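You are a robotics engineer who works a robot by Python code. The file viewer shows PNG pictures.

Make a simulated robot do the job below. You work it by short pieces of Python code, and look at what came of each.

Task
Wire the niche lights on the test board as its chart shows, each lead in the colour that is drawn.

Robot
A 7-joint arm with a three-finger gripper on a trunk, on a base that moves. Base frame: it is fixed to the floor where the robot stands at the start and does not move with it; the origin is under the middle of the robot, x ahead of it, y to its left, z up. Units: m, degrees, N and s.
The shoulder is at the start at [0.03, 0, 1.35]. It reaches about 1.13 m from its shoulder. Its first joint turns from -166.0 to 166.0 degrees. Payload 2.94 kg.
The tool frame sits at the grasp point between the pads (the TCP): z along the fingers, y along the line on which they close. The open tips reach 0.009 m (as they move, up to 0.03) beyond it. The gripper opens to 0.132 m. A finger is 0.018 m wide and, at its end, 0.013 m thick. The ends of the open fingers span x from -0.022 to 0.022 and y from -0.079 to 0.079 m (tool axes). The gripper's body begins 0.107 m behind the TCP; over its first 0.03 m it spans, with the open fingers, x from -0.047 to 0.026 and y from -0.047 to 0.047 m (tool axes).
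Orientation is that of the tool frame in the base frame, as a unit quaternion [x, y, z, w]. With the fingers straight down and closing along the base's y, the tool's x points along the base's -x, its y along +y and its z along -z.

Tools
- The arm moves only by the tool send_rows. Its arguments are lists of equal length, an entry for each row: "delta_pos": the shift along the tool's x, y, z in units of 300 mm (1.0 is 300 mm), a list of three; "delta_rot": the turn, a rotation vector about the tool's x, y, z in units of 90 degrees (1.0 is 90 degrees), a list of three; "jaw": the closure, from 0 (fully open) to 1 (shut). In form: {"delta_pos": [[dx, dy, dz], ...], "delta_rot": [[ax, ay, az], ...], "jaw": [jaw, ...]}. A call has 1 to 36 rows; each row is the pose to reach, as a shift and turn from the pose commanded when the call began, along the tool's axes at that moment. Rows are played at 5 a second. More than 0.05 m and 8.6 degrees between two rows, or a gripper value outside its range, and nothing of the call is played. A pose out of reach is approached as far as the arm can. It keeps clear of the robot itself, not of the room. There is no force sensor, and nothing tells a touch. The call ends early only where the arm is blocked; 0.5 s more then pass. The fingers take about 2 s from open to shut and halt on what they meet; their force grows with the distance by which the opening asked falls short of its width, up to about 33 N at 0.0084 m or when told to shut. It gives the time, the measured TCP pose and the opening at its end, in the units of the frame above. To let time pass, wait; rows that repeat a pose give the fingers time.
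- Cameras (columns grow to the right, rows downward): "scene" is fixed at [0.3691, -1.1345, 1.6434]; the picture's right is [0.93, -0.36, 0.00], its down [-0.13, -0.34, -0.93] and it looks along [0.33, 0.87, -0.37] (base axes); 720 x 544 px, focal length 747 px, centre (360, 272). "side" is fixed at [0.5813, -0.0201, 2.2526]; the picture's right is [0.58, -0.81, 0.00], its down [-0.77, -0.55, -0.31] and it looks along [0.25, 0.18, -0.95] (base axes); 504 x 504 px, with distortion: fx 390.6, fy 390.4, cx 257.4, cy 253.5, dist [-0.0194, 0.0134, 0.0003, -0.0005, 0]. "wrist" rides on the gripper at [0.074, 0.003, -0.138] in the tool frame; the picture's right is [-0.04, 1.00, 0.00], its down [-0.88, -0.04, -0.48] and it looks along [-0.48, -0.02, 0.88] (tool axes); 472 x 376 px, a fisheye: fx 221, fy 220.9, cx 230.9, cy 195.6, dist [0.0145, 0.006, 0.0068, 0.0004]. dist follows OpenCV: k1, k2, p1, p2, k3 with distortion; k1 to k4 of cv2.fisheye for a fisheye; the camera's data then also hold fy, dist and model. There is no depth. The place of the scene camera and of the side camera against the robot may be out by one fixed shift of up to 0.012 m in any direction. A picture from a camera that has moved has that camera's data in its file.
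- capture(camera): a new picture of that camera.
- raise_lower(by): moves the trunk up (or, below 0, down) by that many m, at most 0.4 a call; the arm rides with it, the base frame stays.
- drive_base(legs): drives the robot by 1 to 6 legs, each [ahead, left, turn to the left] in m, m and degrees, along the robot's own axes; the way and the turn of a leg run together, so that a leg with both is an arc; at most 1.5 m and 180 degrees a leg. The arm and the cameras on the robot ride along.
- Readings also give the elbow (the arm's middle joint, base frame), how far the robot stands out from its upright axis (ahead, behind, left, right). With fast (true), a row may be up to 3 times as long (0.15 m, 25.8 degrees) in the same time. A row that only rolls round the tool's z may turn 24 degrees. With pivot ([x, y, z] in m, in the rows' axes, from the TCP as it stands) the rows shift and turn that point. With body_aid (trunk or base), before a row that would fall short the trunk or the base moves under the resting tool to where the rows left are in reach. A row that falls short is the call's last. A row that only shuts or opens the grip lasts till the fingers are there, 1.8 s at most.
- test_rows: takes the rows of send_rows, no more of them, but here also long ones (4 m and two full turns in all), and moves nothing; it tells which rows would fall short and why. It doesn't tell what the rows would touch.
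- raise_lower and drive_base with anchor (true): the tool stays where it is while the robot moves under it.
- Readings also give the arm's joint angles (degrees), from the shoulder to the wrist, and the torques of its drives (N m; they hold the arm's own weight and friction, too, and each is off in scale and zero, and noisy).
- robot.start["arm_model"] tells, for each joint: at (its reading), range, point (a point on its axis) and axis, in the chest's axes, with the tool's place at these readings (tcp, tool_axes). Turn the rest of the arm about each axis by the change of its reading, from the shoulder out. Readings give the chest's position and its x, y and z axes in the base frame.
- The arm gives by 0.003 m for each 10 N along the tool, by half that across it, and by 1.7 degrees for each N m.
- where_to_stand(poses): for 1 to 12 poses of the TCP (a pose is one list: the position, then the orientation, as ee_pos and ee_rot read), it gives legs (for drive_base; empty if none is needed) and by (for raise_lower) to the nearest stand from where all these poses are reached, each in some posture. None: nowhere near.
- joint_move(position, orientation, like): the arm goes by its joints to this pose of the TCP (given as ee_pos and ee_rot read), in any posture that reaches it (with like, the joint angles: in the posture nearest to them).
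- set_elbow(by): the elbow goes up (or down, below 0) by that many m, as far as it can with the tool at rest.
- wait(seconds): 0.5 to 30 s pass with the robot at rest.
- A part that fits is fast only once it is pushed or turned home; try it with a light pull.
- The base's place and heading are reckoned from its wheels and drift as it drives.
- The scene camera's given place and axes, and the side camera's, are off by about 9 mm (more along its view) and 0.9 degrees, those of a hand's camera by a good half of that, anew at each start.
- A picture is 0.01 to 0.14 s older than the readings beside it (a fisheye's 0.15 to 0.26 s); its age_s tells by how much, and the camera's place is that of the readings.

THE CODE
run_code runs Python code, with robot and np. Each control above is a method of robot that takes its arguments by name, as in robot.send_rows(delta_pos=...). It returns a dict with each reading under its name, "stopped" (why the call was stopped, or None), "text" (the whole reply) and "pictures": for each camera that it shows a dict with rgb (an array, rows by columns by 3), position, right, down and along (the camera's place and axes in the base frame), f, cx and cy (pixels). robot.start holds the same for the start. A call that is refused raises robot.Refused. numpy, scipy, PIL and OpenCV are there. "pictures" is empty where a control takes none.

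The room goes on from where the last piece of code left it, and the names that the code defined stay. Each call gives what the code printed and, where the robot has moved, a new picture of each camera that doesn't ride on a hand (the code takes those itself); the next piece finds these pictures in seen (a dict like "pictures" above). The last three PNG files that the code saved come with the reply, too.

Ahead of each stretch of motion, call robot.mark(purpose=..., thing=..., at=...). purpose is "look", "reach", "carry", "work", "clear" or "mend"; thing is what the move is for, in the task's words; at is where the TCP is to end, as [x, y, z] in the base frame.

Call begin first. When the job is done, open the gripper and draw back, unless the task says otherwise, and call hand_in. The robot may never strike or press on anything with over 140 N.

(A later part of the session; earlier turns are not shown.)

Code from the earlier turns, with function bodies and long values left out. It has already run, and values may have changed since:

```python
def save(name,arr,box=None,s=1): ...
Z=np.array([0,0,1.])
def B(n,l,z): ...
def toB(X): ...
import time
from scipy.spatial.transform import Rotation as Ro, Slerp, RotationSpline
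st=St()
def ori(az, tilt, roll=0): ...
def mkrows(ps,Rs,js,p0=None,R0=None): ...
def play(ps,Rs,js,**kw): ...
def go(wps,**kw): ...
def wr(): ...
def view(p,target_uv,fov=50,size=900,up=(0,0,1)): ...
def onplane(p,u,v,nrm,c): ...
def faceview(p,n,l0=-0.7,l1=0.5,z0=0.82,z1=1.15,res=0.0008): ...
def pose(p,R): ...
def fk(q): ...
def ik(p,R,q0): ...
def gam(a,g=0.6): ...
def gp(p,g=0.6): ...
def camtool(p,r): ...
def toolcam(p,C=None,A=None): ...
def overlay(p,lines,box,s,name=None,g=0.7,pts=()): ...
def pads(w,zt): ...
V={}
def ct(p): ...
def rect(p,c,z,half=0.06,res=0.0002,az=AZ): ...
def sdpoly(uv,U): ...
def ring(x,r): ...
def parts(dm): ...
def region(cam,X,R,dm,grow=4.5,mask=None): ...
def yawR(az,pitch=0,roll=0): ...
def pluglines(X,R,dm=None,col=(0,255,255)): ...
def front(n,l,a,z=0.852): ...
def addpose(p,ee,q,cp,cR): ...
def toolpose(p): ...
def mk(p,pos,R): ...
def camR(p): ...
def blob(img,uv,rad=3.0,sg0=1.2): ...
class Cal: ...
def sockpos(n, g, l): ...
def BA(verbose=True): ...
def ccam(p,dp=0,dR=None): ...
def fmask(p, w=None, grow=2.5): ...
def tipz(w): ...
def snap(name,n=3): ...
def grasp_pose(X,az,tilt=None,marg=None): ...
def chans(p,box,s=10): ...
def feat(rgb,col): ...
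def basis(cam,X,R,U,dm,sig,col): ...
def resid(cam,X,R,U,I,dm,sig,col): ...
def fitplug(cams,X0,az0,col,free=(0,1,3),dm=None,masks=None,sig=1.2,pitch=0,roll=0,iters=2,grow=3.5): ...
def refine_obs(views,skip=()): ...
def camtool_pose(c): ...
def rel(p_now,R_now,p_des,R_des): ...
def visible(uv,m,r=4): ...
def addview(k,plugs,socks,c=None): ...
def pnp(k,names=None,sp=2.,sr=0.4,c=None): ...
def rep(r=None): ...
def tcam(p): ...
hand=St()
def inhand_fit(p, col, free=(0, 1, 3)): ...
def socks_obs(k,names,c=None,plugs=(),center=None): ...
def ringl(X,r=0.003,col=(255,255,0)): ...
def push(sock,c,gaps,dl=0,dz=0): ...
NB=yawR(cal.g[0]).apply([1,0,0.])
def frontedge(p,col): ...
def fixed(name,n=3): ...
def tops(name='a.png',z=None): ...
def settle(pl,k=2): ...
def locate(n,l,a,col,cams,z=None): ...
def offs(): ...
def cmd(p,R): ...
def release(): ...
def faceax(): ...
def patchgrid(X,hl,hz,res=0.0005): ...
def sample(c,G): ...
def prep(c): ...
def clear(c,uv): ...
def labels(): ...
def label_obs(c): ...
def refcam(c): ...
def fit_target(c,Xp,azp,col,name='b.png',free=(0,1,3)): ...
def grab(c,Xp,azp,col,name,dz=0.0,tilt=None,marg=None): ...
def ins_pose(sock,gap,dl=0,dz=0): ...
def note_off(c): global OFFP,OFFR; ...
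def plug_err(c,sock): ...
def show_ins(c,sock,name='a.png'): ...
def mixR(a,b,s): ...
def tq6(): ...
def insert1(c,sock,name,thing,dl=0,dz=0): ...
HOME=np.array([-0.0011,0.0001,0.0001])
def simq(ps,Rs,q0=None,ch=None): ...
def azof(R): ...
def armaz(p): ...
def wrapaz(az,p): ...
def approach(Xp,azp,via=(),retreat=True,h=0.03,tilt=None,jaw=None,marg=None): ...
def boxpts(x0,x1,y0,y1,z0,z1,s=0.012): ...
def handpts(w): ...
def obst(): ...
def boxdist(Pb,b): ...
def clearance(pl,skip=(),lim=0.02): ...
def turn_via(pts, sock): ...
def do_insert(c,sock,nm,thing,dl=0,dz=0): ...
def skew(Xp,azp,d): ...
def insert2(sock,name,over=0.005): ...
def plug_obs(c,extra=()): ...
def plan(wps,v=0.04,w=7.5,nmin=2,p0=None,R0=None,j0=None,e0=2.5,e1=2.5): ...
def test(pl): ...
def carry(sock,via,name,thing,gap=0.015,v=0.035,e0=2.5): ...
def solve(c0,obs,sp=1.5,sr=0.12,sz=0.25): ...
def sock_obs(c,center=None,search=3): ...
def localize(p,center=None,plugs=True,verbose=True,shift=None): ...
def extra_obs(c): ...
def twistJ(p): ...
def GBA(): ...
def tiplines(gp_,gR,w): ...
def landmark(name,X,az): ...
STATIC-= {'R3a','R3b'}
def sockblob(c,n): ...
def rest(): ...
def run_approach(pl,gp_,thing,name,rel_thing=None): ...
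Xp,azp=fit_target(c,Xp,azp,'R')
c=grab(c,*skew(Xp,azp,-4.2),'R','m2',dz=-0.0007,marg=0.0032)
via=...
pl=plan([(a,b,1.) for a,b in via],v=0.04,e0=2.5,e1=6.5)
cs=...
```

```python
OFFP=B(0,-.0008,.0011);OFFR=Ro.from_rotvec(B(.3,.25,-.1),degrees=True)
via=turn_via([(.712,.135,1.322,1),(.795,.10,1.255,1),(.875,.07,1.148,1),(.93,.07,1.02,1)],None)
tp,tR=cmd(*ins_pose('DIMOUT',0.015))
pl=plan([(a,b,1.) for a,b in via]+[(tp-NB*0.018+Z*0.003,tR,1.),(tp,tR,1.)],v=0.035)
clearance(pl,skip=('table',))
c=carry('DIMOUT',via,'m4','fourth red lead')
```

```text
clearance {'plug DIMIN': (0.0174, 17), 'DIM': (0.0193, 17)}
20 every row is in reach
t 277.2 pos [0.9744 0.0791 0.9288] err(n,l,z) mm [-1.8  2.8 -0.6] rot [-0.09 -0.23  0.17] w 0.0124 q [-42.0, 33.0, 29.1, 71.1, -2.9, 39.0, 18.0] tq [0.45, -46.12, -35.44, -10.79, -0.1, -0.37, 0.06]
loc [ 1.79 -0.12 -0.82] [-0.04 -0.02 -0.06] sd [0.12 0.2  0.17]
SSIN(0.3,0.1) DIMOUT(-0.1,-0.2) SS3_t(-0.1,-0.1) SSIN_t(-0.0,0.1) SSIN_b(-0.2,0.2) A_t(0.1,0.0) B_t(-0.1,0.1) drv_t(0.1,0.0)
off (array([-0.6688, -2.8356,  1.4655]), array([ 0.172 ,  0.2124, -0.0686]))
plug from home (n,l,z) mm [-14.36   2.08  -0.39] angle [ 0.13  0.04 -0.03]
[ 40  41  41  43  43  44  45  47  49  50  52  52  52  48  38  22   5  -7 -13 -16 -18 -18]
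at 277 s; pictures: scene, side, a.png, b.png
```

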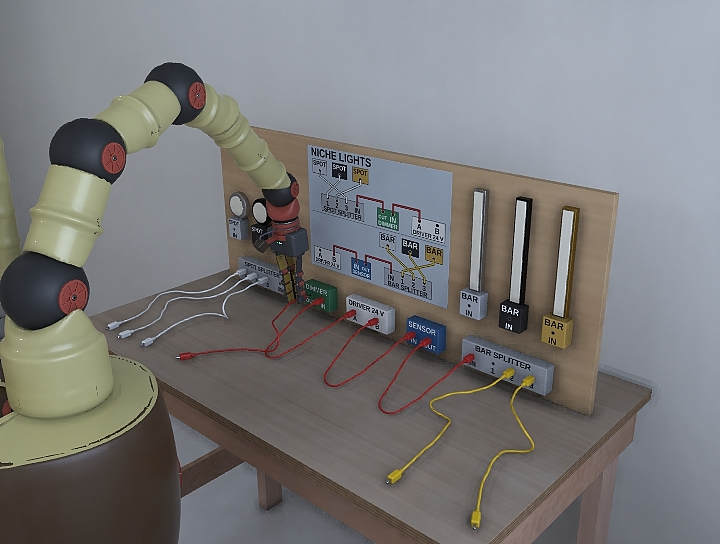

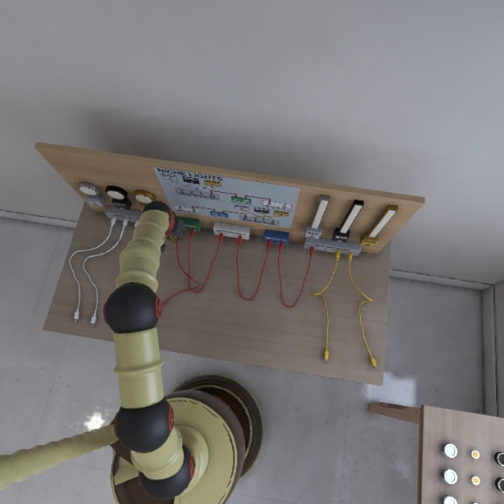

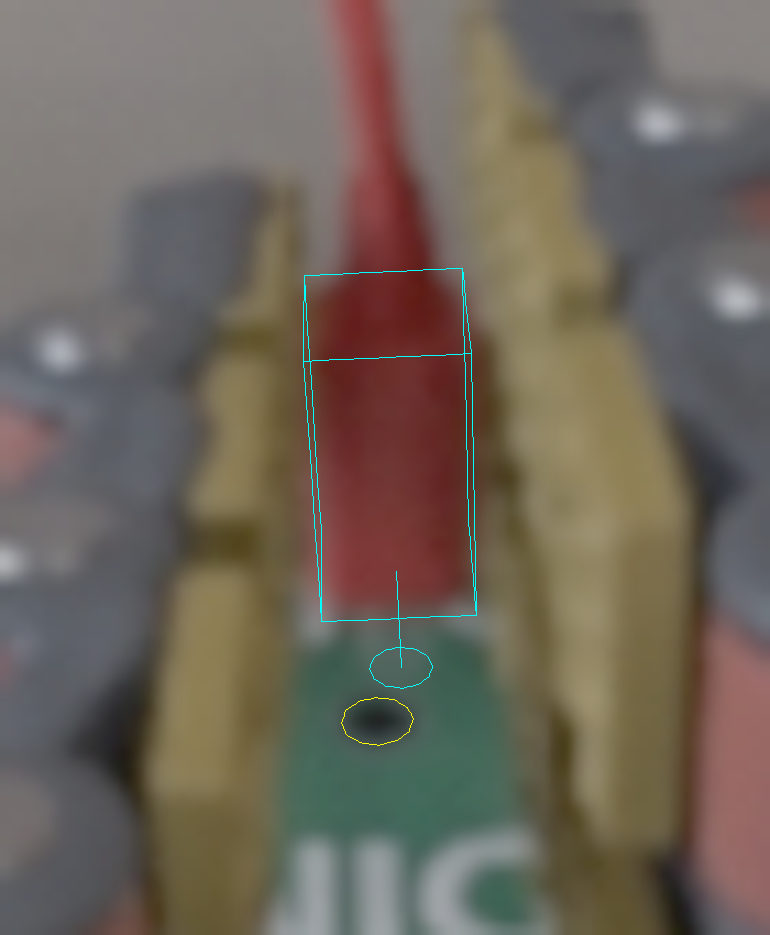

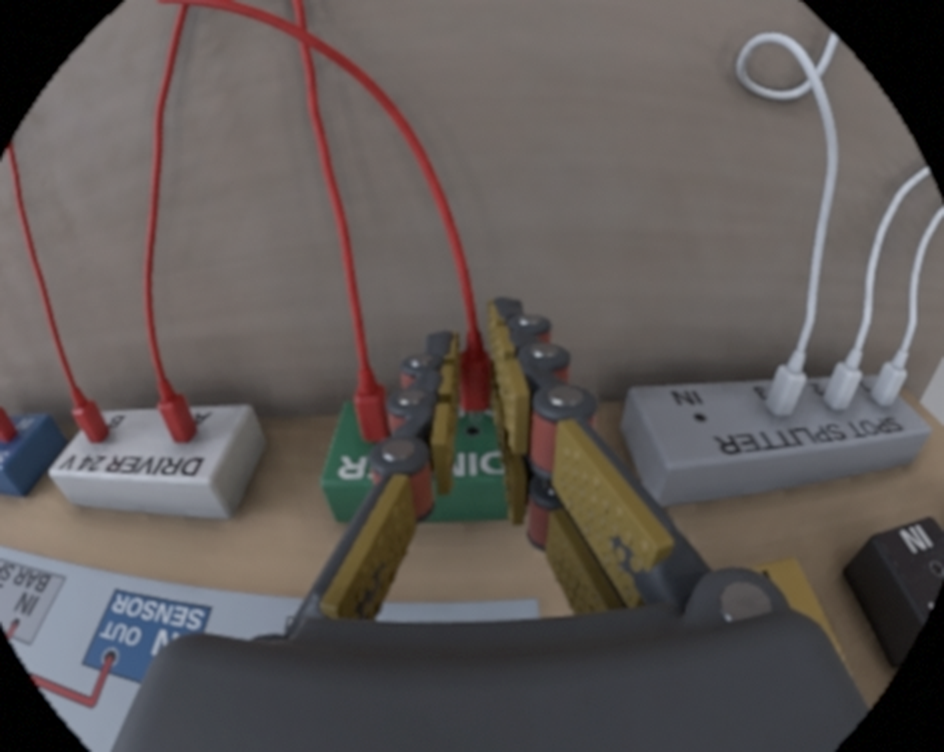

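```python
def nudge(c,sock,name,thing,gap=0.0128,dl=0.0003,dz=0):
    robot.mark(purpose='work',thing=thing,at=ins_pose(sock,0)[0].tolist())
    ps,Rs=push(sock,c,[gap],dl,dz);play(ps,Rs,[1.]);rest();rep();p=snap(name,4);c=localize(p,center=sock,plugs=False);note_off(c);plug_err(c,sock);show_ins(c,sock);return c
c=nudge(c,'DIMOUT','m5','fourth red lead')
```

```text
t 278.3 pos [0.9776 0.0761 0.927 ] err(n,l,z) mm [-0.1  1.6 -2.7] rot [ 0.06 -0.08  0.14] w 0.0124 q [-41.7, 33.2, 29.0, 70.9, -2.9, 39.1, 17.7] tq [0.44, -46.55, -35.55, -10.82, 0.06, -0.27, -0.07]
loc [0.71 0.6  0.58] [-0.02 -0.03 -0.01] sd [0.13 0.19 0.18]
SSIN(0.2,0.0) DIMOUT(-0.0,-0.1) SSIN_t(-0.1,0.1) SSIN_b(-0.4,-0.2) A_t(0.1,0.0) B_t(0.0,-0.0) drv_t(-0.0,0.1)
off (array([-0.561 , -2.107 ,  1.2238]), array([ 0.0311,  0.1526, -0.0665]))
plug from home (n,l,z) mm [-12.93  -0.36   0.21] angle [ 0.14  0.06 -0.  ]
at 278 s; pictures: scene, side, a.png
```

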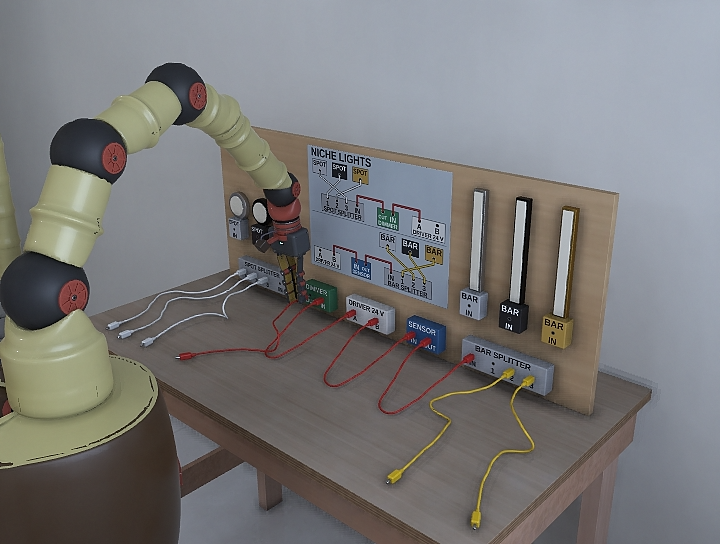

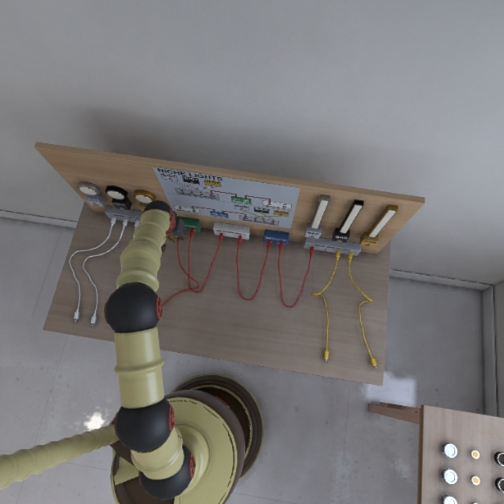

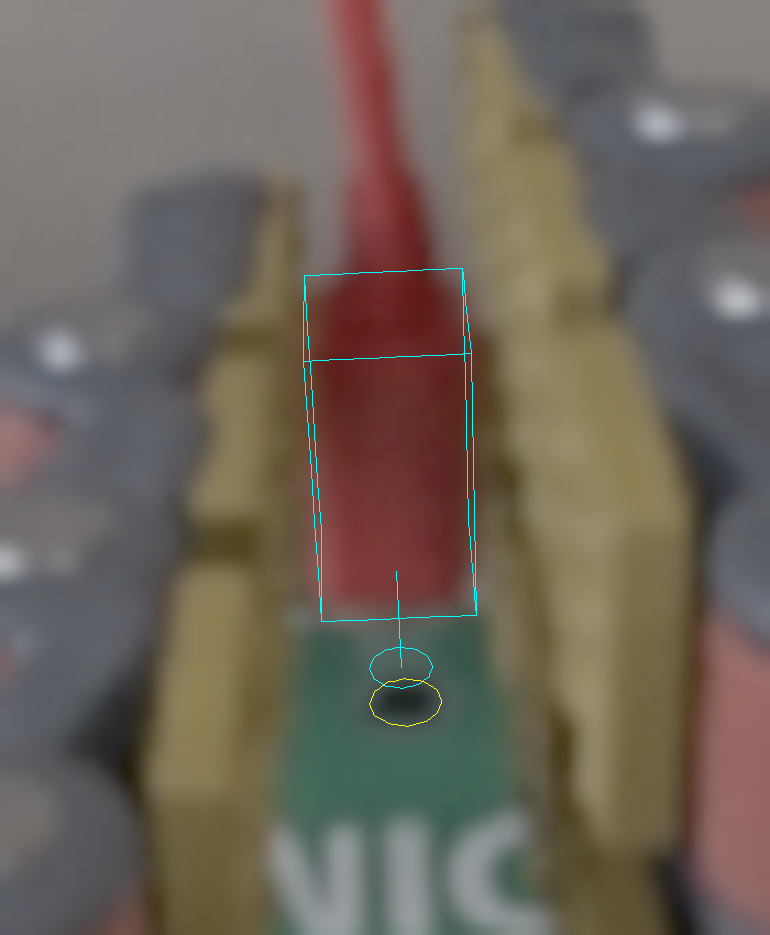

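```python
c=do_insert(c,'DIMOUT','m6','fourth red lead',dl=0.0004,dz=-0.0001)
cs,cd=tops('b.png')
```

```text
socket seen off by l,z -0.02 -0.11
plug from home (n,l,z) mm [-12.93  -0.34   0.21] angle [ 0.14  0.06 -0.  ]
t 279.6 pos [0.9837 0.0774 0.9279] err(n,l,z) mm [-1.9  2.2 -1.5] rot [-0.25  0.08  0.33] w 0.013 q [-41.7, 34.5, 28.3, 69.5, -3.3, 40.1, 17.9] tq [2.03, -46.04, -37.25, -12.86, -0.17, -1.45, -0.1]
dtq [ 1.6  0.5 -1.7 -2.  -0.2 -1.2 -0. ]
loc [ 0.26 -0.64  0.74] [ 0.27  0.13 -0.15] sd [0.13 0.23 0.14]
plug from home (n,l,z) mm [-7.42  0.38 -0.56] angle [0.12 0.22 0.07]
[ 35  36  36  37  38  39  40  41  42  43  44  45  45  44  39  29  14   0  -8  -9 -10 -11]
t 280.4 pos [0.9902 0.0773 0.9288] err(n,l,z) mm [-5.4  2.  -0.6] rot [-0.17  0.42  0.22] w 0.013 q [-41.6, 36.0, 27.5, 67.9, -3.1, 41.6, 17.4] tq [2.88, -47.5, -40.75, -15.96, -0.63, -3.88, -0.02]
dtq push [ 2.4 -1.  -5.2 -5.1 -0.7 -3.6  0. ]
t 281.1 pos [0.9899 0.0772 0.9284] err(n,l,z) mm [ 2.3  1.9 -1. ] rot [-0.21 -0.28  0.22] w 0.013 q [-41.7, 34.9, 28.1, 69.0, -3.4, 40.2, 17.8] tq [0.65, -45.53, -33.9, -9.55, 0.18, 0.68, 0.0]
dtq pull [0.2 1.  1.6 1.3 0.1 1.  0.1]
loc [ 0.79 -0.7  -0.24] [0.   0.04 0.06] sd [0.12 0.21 0.13]
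plug from home (n,l,z) mm [-0.38  0.17 -0.34] angle [-0.21 -0.1   0.23]
[ 32  33  33  34  34  36  37  38  40  41  42  43  43  42  36  25  10  -4 -12 -14 -13 -12]
SEATED DIMOUT
at 281 s; pictures: scene, side, a.png, b.png
```

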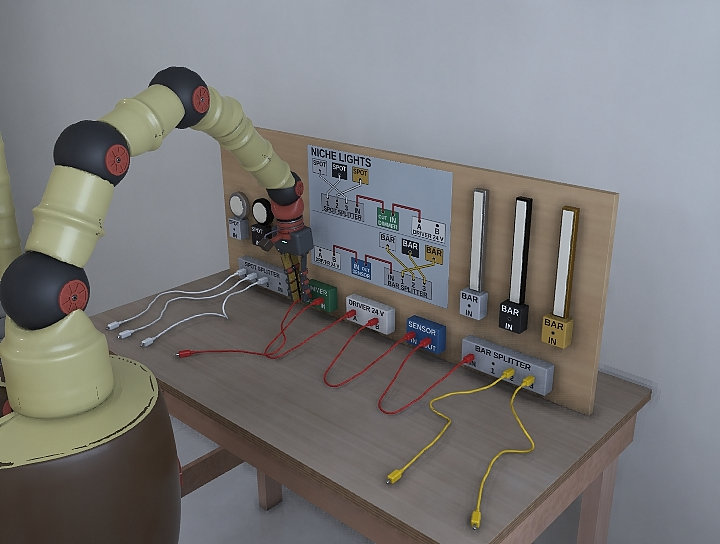

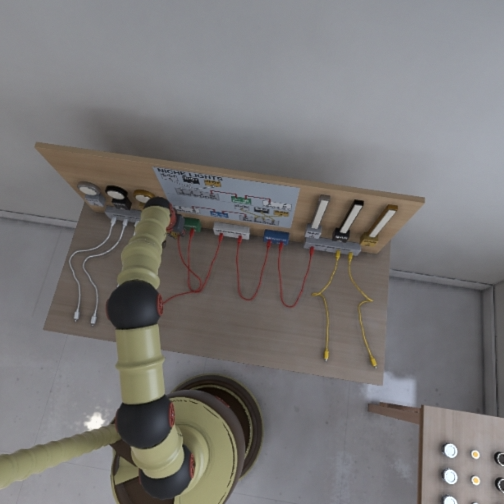

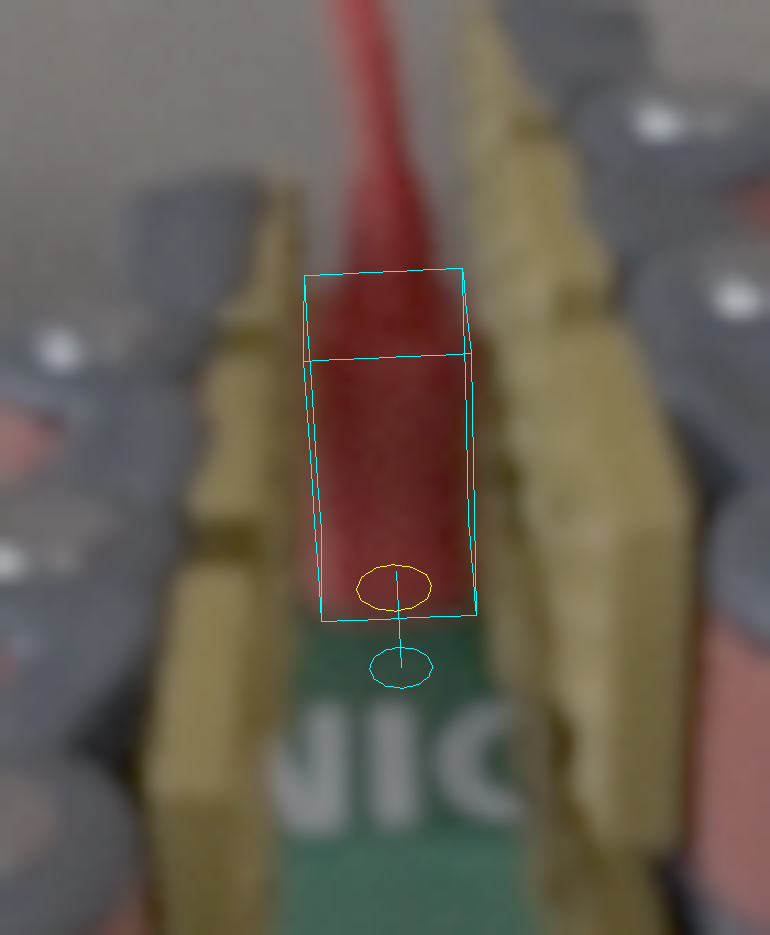

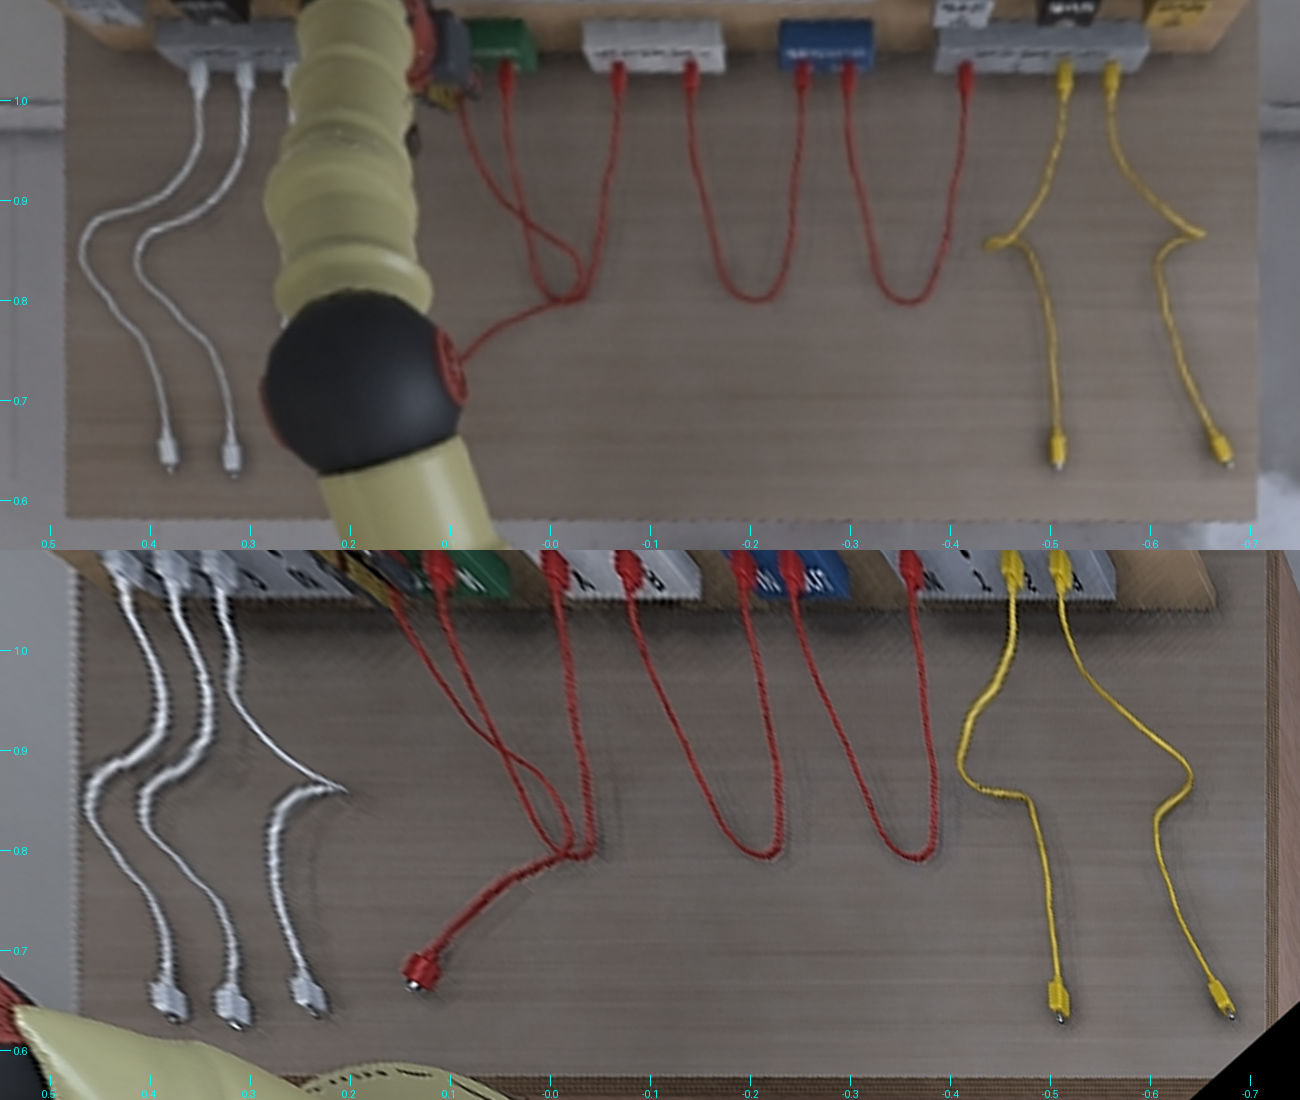

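```python
Xp,azp=locate(.68,.128,148,'R',[cs])
OFFP=B(-.0006,-.001,0.0012);OFFR=Ro.from_rotvec(B(.1,0,0),degrees=True)
pl,gp_,ok=approach(Xp,azp-1,via=[B(.915,.09,.995),B(.79,.105,.965)])
r=clearance(pl,skip=('table','plug DIMOUT'))
if ok and min(v[0] for v in r.values())>0.004:
    c=run_approach(pl,gp_,'fourth red lead, other plug','n1',rel_thing='fourth red lead')
    Xp,azp=fit_target(c,Xp,azp,'R')
```

```text
plug [0.6784 0.1289 0.8535] 152.7 4.04
23 every row is in reach
q end [[ -51.     8.8   45.1   96.7   11.7   34.8 -136.9    0. ]
 [ -51.5   11.6   46.9   95.3   12.6   31.7 -137.5    0. ]]
clearance {'DIM': (0.0095, 0), 'plug DIMIN': (0.01, 0)}
t 287.7 pos [0.6957 0.1178 0.9103] err(n,l,z) mm [ 0.1 -0.3 -1.4] rot [-0.25 -0.01  0.21] w 0.0278 q [-51.4, 9.2, 44.1, 97.2, 11.2, 34.6, -136.3] tq [0.52, -30.64, -29.15, -7.27, 0.15, 0.45, -0.03]
loc [ 1.31 -1.04 -0.6 ] [-0.03 -0.03 -0.1 ] sd [1.25 1.03 0.82]
W2f(0.1,0.1) W1f(-0.1,0.0)
off (array([-0.8181,  1.3606,  2.2385]), array([ 0.2083,  0.0081, -0.0469]))
target moved [-0.6 -0.1  0. ] -1.2 fit 4.9 [0. 0.]
at 288 s; pictures: scene, side, a.png, b.png
```

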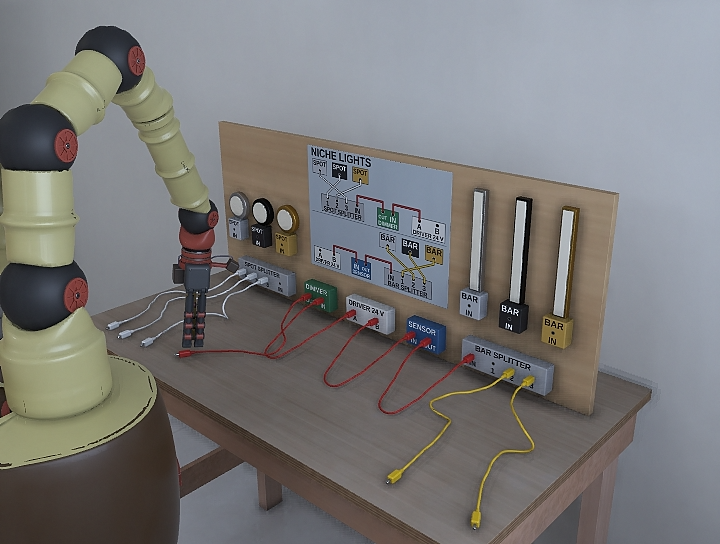

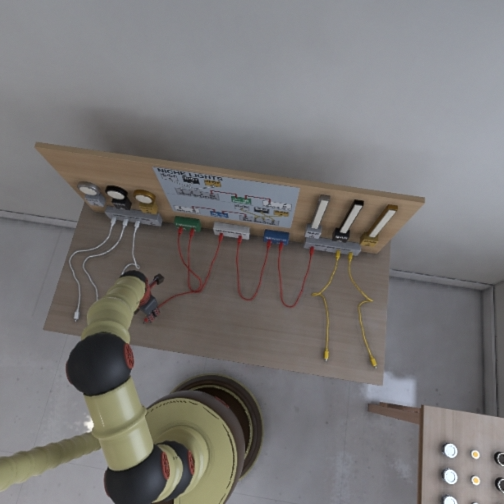

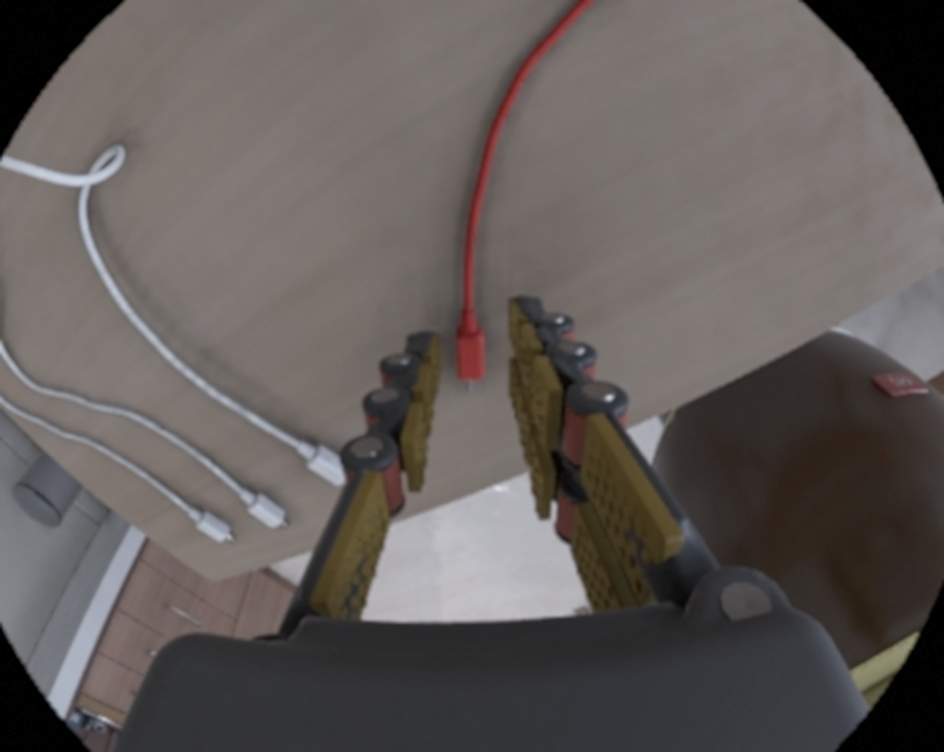

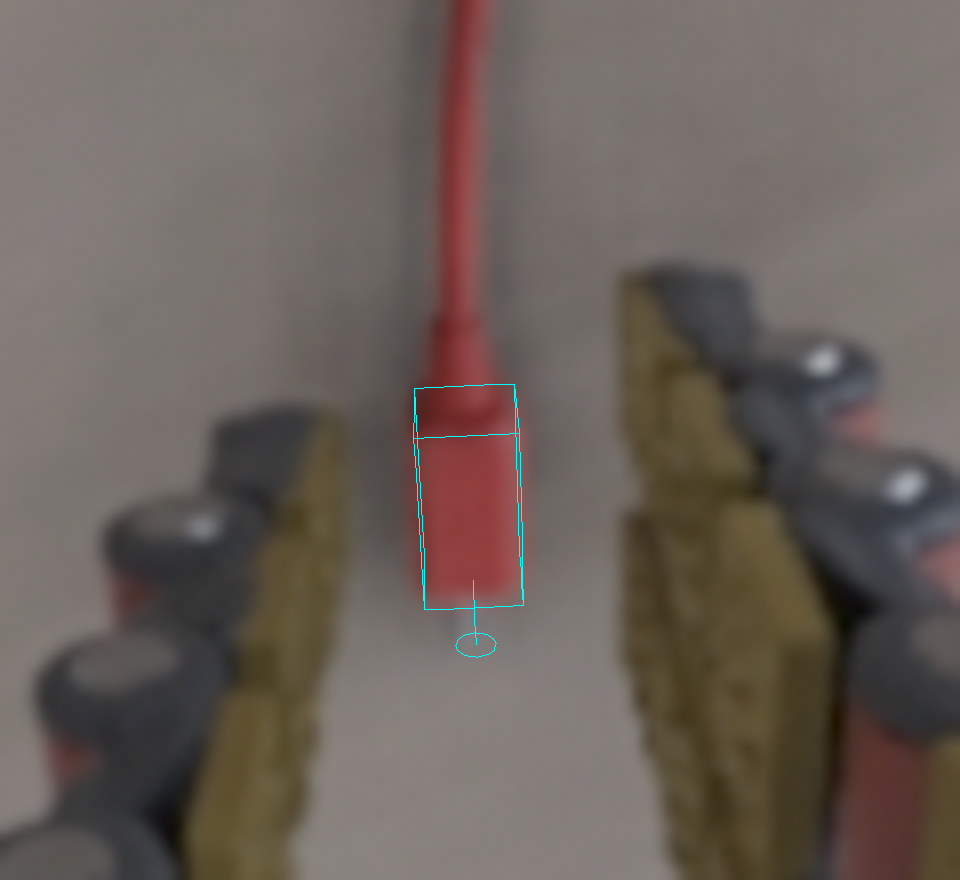

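```python
c=grab(c,*skew(Xp,azp,-1),'R','n2',dz=-0.0008,marg=0.0025)
```

```text
t 289.7 pos [0.6902 0.1238 0.8809] err(n,l,z) mm [-0.8  1.8 -1.3] rot [-0.24 -0.08  0.17] w 0.0131 q [-52.1, 11.5, 45.9, 96.2, 12.7, 31.4, -136.0] tq [0.73, -32.02, -28.75, -6.4, 0.24, 0.34, -0.06]
loc [ 0.83 -0.89 -0.46] [-0.02 -0.02 -0.11] sd [1.28 1.05 0.77]
W2f(0.1,0.1) W1f(-0.1,-0.0)
at grasp [-0.74  2.24  0.27]
in hand [-22.5178   1.6015  30.1386] yaw [-179.9652   -7.946  -179.9978]
[55 55 55 55 56 56 57 58 58 56 52 41 27 14  6  3  3  4  5  6  6  6]
at 290 s; pictures: scene, side, a.png
```

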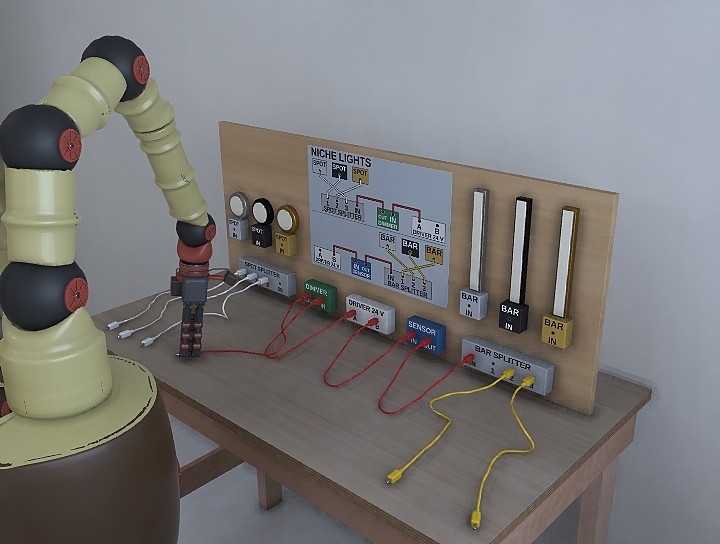

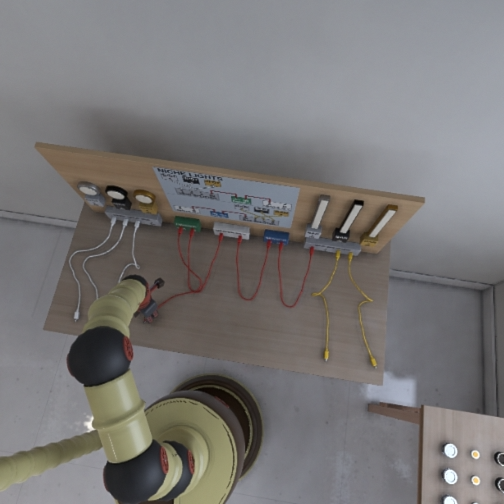

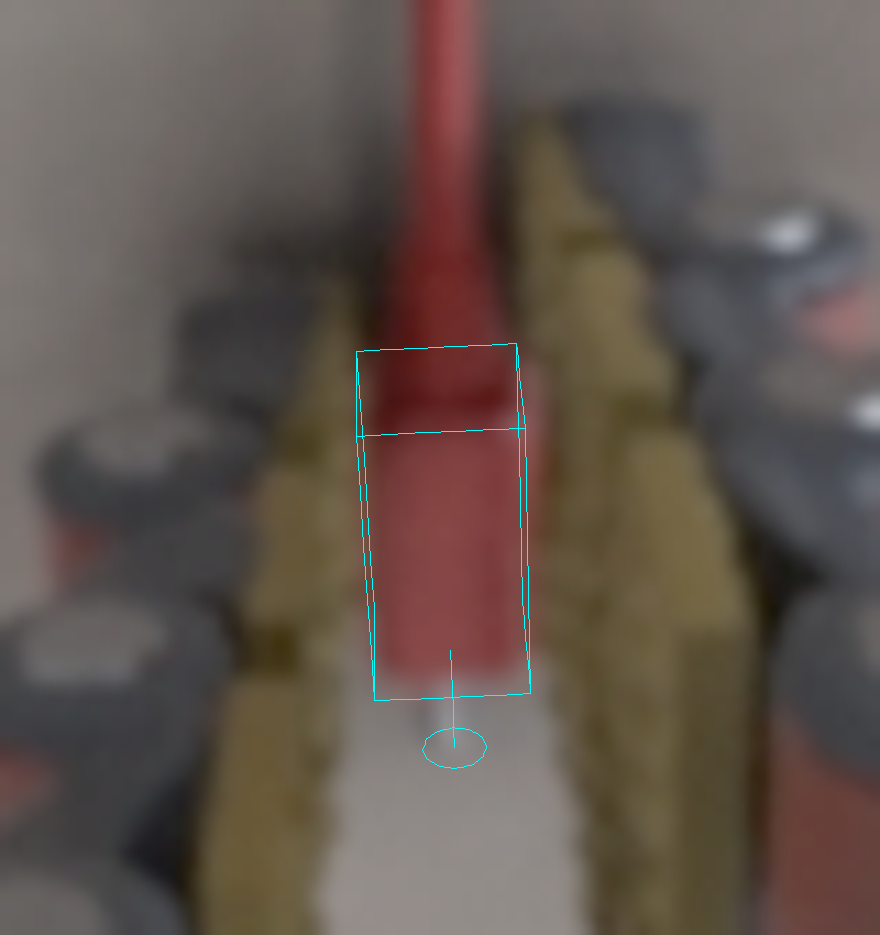

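```python
hand.X[0]=-0.0219;hand.X[2]=0.0303;hand.R=ori(0,9.0).inv()
OFFP=B(-.0006,-.0012,.0015);OFFR=Ro.from_rotvec(B(.2,.2,-.1),degrees=True)
via=turn_via([(.694,.127,.915,0.07),(.755,.16,.965,.42),(.84,.185,.985,.8),(.912,.189,.96,1)],None)
tp,tR=cmd(*ins_pose('SSIN',0.015))
pl=plan([(a,b,1.) for a,b in via]+[(tp-NB*0.018+Z*0.003,tR,1.),(tp,tR,1.)],v=0.035)
clearance(pl,skip=('table',))
hp,hR=cmd(*ins_pose('SSIN',0));clearance(([hp],[hR],[1.]),skip=('table',));print(HOME)
c=carry('SSIN',via,'n3','fourth red lead, other plug')
```

```text
clearance {'SS': (0.0154, 22), 'spG': (0.0156, 22), 'spGlamp': (0.0198, 22), 'plug SS3': (0.02, 22)}
clearance {'SS': (0.0004, 0), 'spB': (0.0198, 0), 'spG': (0.01, 0), 'spGlamp': (0.0048, 0), 'plug SS3': (0.0189, 0)}
[-0.0011  0.0001  0.0001]
25 every row is in reach
t 294.8 pos [0.9793 0.1901 0.9298] err(n,l,z) mm [0.4 1.3 0.2] rot [-0.06 -0.3  -0.04] w 0.0127 q [-50.7, 38.6, 25.4, 65.5, -5.4, 41.9, 28.4] tq [0.14, -49.17, -36.41, -11.16, -0.11, -0.37, 0.0]
loc [ 0.9  -0.18 -0.3 ] [-0.07 -0.04 -0.06] sd [0.18 0.18 0.22]
SSIN(-0.1,-0.0) SS1_t(0.2,0.1) DIMOUT_t(0.0,0.1) DIMIN_t(0.1,0.0) drv_t(-0.0,-0.1)
off (array([-1.5082, -0.96  ,  0.1305]), array([0.2056, 0.2556, 0.0646]))
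plug from home (n,l,z) mm [-14.07  -0.32   1.4 ] angle [-0.01 -0.06 -0.16]
[36 38 39 40 42 43 45 46 46 44 38 27 14  5  0 -2 -2 -2 -2 -1 -1  0]
at 295 s; pictures: scene, side, a.png, b.png
```

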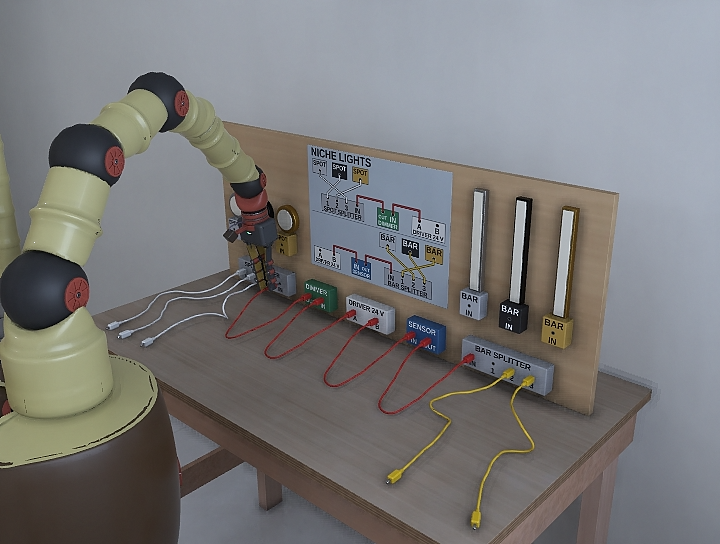

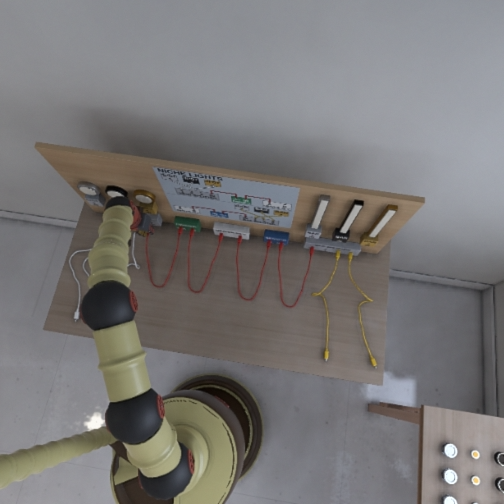

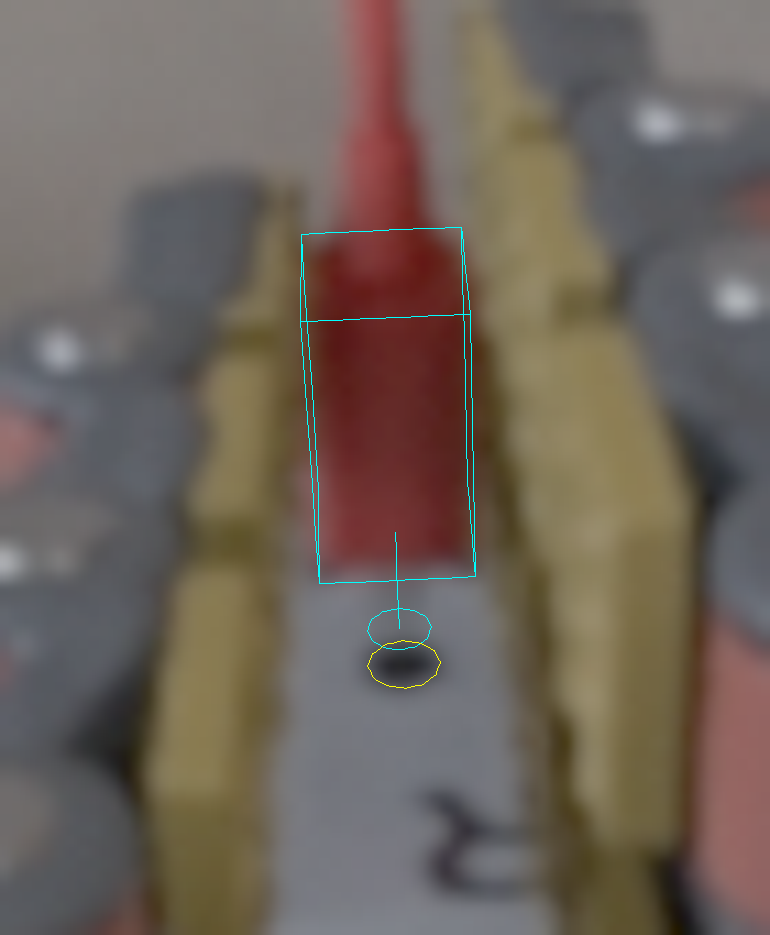

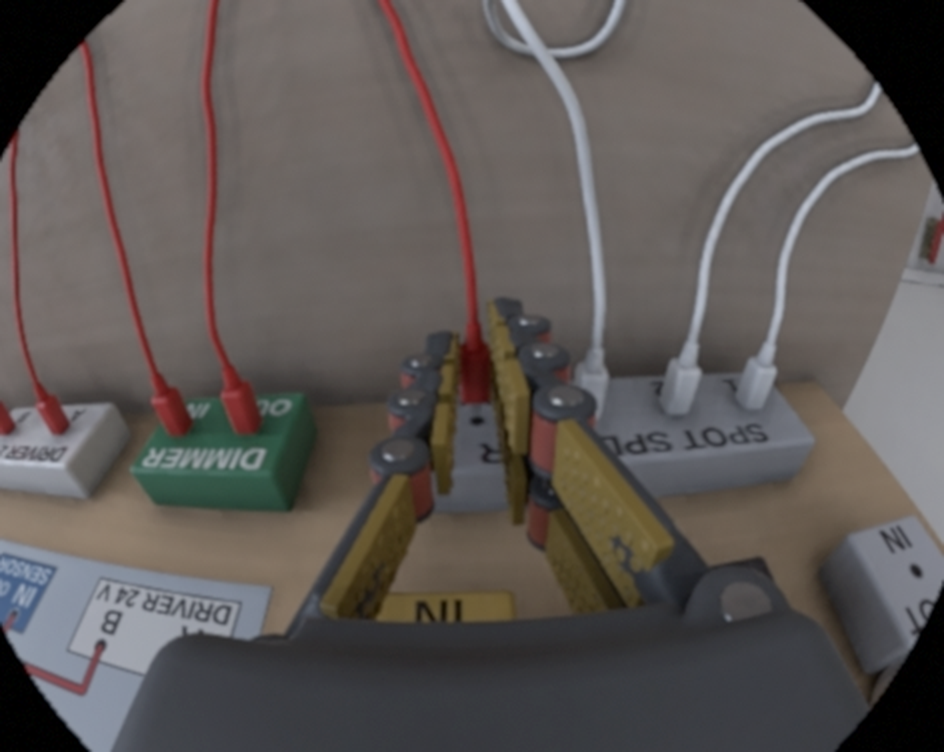

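```python
hand.X[0]=-0.0215
c=nudge(c,'SSIN','n4','fourth red lead, other plug',dz=-0.0002)
e=plug_err(c,'SSIN')
if abs(e[1])<0.001 and abs(e[2])<0.0009:
    c=do_insert(c,'SSIN','n5','fourth red lead, other plug',dl=0.0003,dz=-0.0002)
    cs,cd=tops('b.png')
```

```text
t 296.7 pos [0.98   0.1906 0.928 ] err(n,l,z) mm [-0.6  1.3 -0.1] rot [-0.15 -0.22 -0.21] w 0.0127 q [-50.6, 39.0, 25.3, 65.2, -5.4, 42.0, 28.3] tq [0.58, -48.72, -36.89, -11.51, -0.06, -0.26, 0.01]
loc [ 0.96 -0.65  1.1 ] [-0.06 -0.05 -0.06] sd [0.19 0.19 0.22]
SSIN(-0.1,-0.0) SS1_t(0.1,0.1) DIMOUT_t(0.0,0.0) DIMIN_t(0.1,-0.0)
off (array([-1.0217, -0.265 , -0.4964]), array([0.195 , 0.2205, 0.2174]))
plug from home (n,l,z) mm [-13.3   -0.46   0.41] angle [ 0.01  0.04 -0.15]
plug from home (n,l,z) mm [-13.3   -0.46   0.41] angle [ 0.01  0.04 -0.15]
socket seen off by l,z -0.04 -0.06
plug from home (n,l,z) mm [-13.3   -0.42   0.41] angle [ 0.01  0.04 -0.15]
t 298.0 pos [0.9881 0.19   0.928 ] err(n,l,z) mm [-0.8  0.1  0.6] rot [-0.04 -0.09  0.1 ] w 0.0134 q [-50.4, 40.4, 24.6, 63.7, -5.1, 43.1, 27.4] tq [1.0, -48.36, -38.33, -13.45, -0.39, -1.77, -0.06]
dtq [ 0.4  0.4 -1.4 -1.9 -0.3 -1.5 -0.1]
loc [ 0.12 -0.28 -0.23] [-0.05 -0.01 -0.01] sd [0.16 0.26 0.16]
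plug from home (n,l,z) mm [-7.62  0.25 -0.43] angle [-0.01  0.22  0.32]
[37 38 39 39 41 42 43 44 45 44 40 32 20  9  2 -1 -2 -1 -1 -1 -1 -1]
t 298.9 pos [0.9923 0.1903 0.9287] err(n,l,z) mm [-6.5  0.4  1.3] rot [-0.25  0.54  0.19] w 0.0134 q [-50.1, 42.1, 23.6, 61.9, -4.7, 44.7, 26.7] tq [2.31, -49.06, -41.1, -16.75, -0.95, -5.14, -0.01]
dtq push [ 1.7 -0.3 -4.2 -5.2 -0.9 -4.9 -0. ]
t 299.6 pos [0.9918 0.1903 0.9283] err(n,l,z) mm [3.  0.4 0.9] rot [-0.09 -0.32  0.12] w 0.0134 q [-50.4, 40.5, 24.5, 63.5, -5.4, 42.8, 27.7] tq [-2.09, -47.46, -33.46, -9.54, 0.66, 0.49, 0.01]
dtq pull [-2.7  1.3  3.4  2.   0.7  0.8  0. ]
loc [ 0.96 -0.41 -0.4 ] [-0.09  0.01  0.  ] sd [0.16 0.25 0.15]
plug from home (n,l,z) mm [-1.3   0.14 -0.15] angle [-0.04 -0.11  0.29]
[35 35 37 37 38 40 41 42 43 43 39 31 19  8  2  1  0  0  1  2  1  2]
at 300 s; pictures: scene, side, a.png, b.png
```

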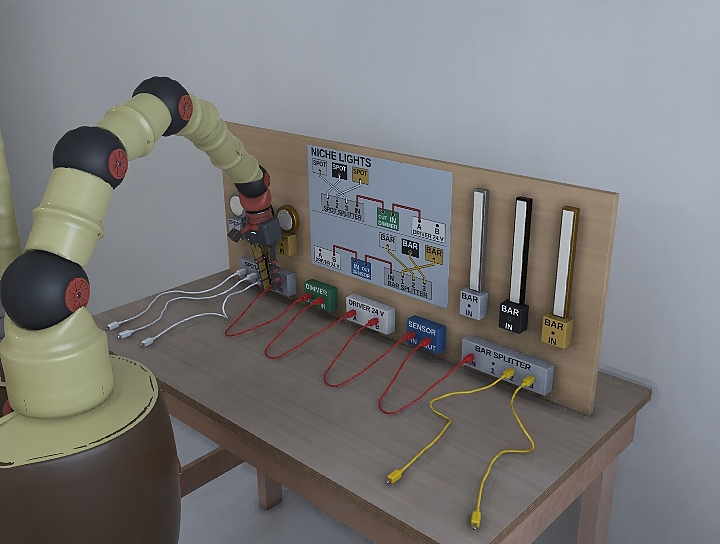

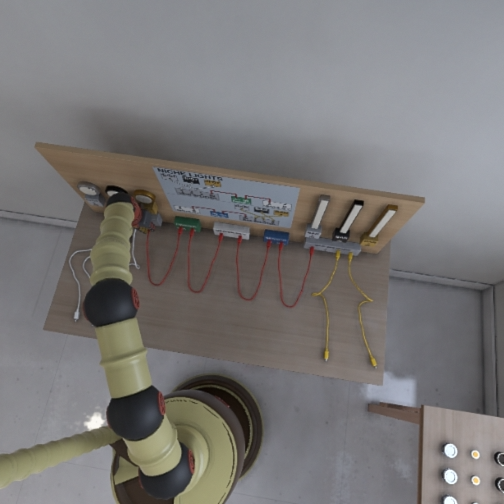

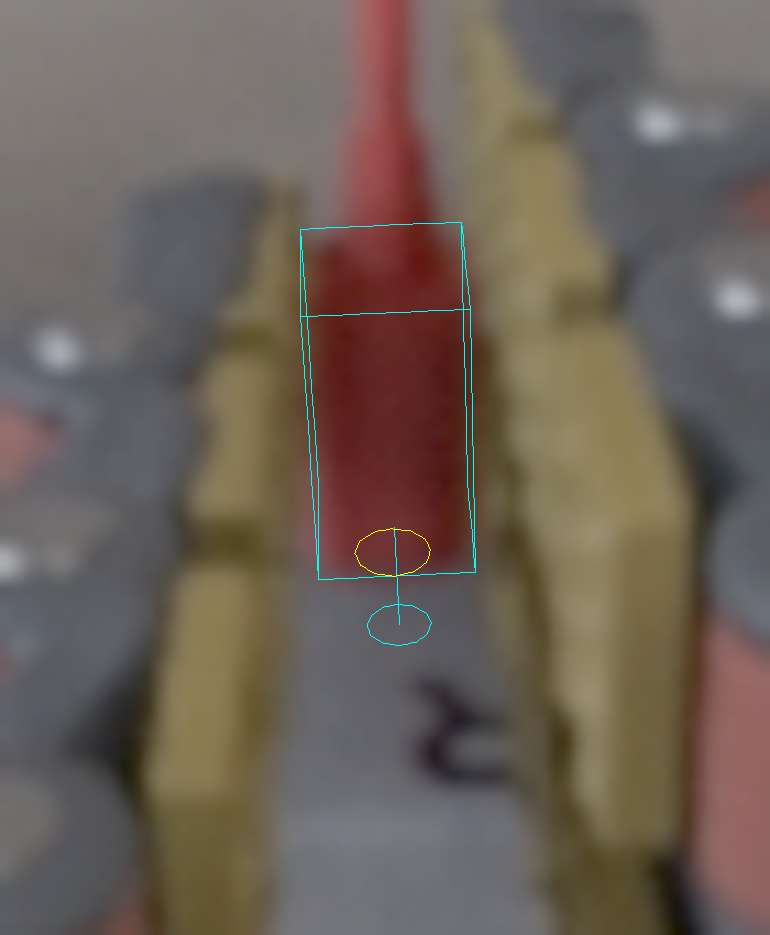

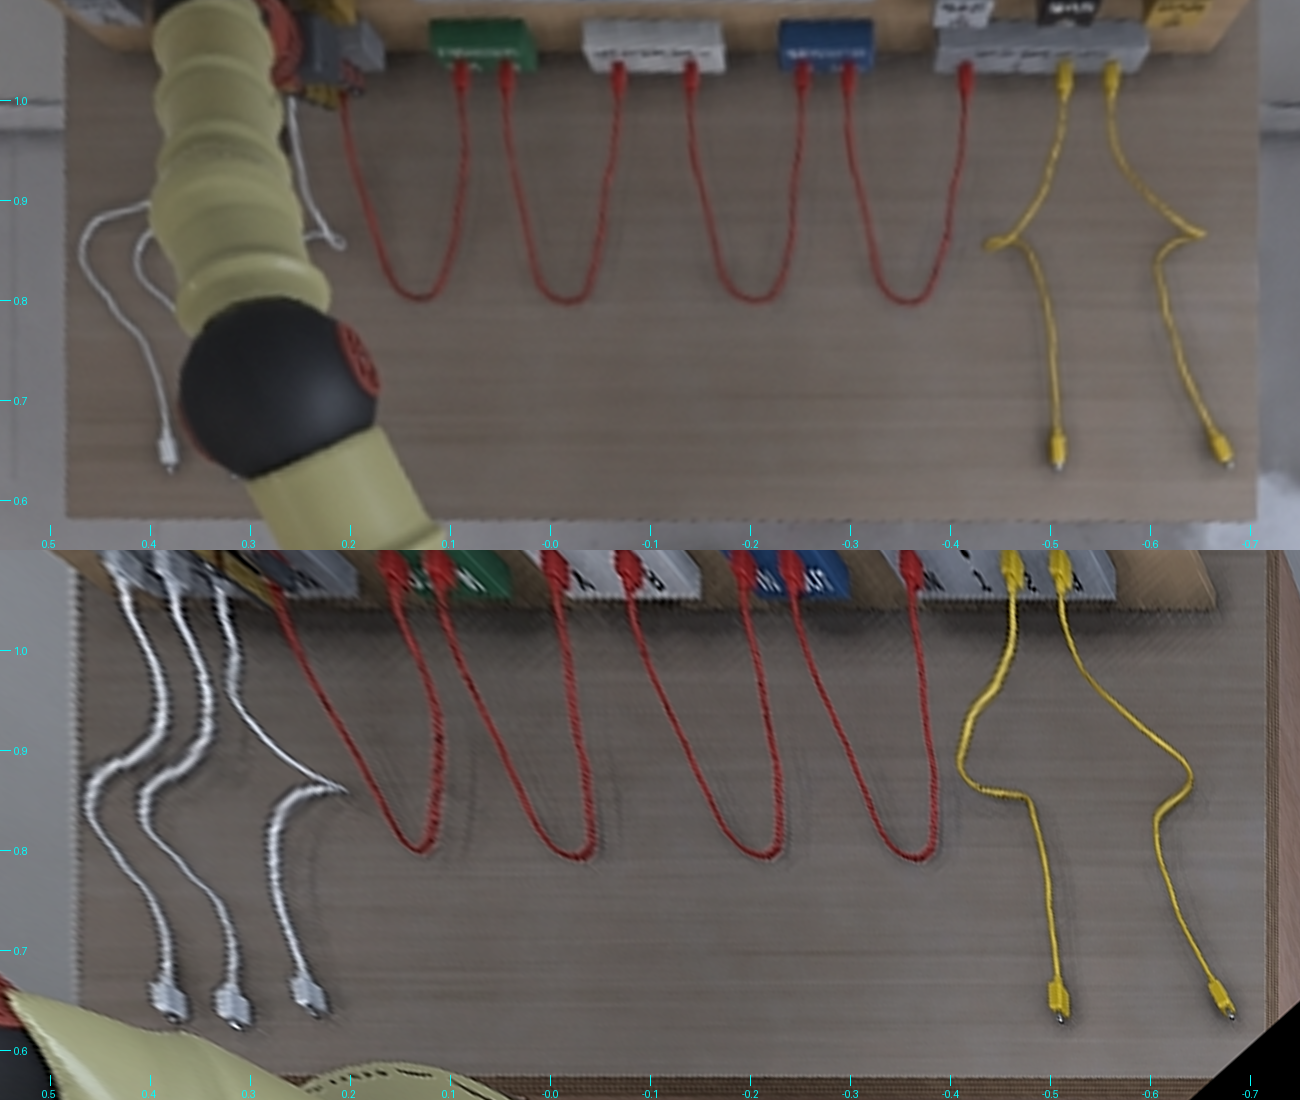

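```python
pn_,Rn_=camtool_pose(c);Xw=pn_+Rn_.apply(hand.X+[-0.0003,0,0])
hp,hR=hand.home[0][0],hand.home[1][0]
robot.mark(purpose='mend',thing='fourth red lead, other plug',at=(hp-NB*0.004).tolist())
tp=hp-NB*0.0042;J19=1-0.019/0.132
print('cmd now rel home',toB(st.p-hp)*1000)
play([st.p,tp,tp],[hR]*3,[J19,J19,1.]);rep()
p=snap('n6',4);c=localize(p,plugs=False);pn_,Rn_=camtool_pose(c);print('in hand',Rn_.inv().apply(Xw-pn_)*1000);print(frontedge(p,'R'))
hand.X=Rn_.inv().apply(Xw-pn_);show_ins(c,'SSIN');plug_err(c,'SSIN')
```

```text
cmd now rel home [-5.1333  0.0155  0.    ]
t 301.6 pos [0.9877 0.1916 0.9274] err(n,l,z) mm [-1.9  1.7 -0. ] rot [-0.12  0.04 -0.02] w 0.0134 q [-50.4, 40.7, 24.5, 63.4, -5.0, 43.2, 27.5] tq [-0.96, -49.6, -38.13, -12.46, 0.13, -0.69, 0.01]
loc [ 2.06 -0.98 -0.94] [-0.07  0.    0.  ] sd [0.18 0.27 0.16]
SSIN(-2.1,0.6) SS1_t(0.0,-0.1) SS1_b(0.1,0.1) SS2_b(0.1,0.1) DIMOUT_t(0.1,-0.1) DIMOUT_b(0.0,0.0) DIMIN_t(0.1,-0.1) DIMIN_b(-0.2,0.2)
in hand [-25.2601  -1.1604  28.9687]
[36 36 37 37 38 39 41 41 43 44 45 46 47 47 43 34 22  9  2  0  0  0]
plug from home (n,l,z) mm [-1.    0.14 -0.1 ] angle [0.04 0.31 0.15]
at 302 s; pictures: scene, side, a.png
```

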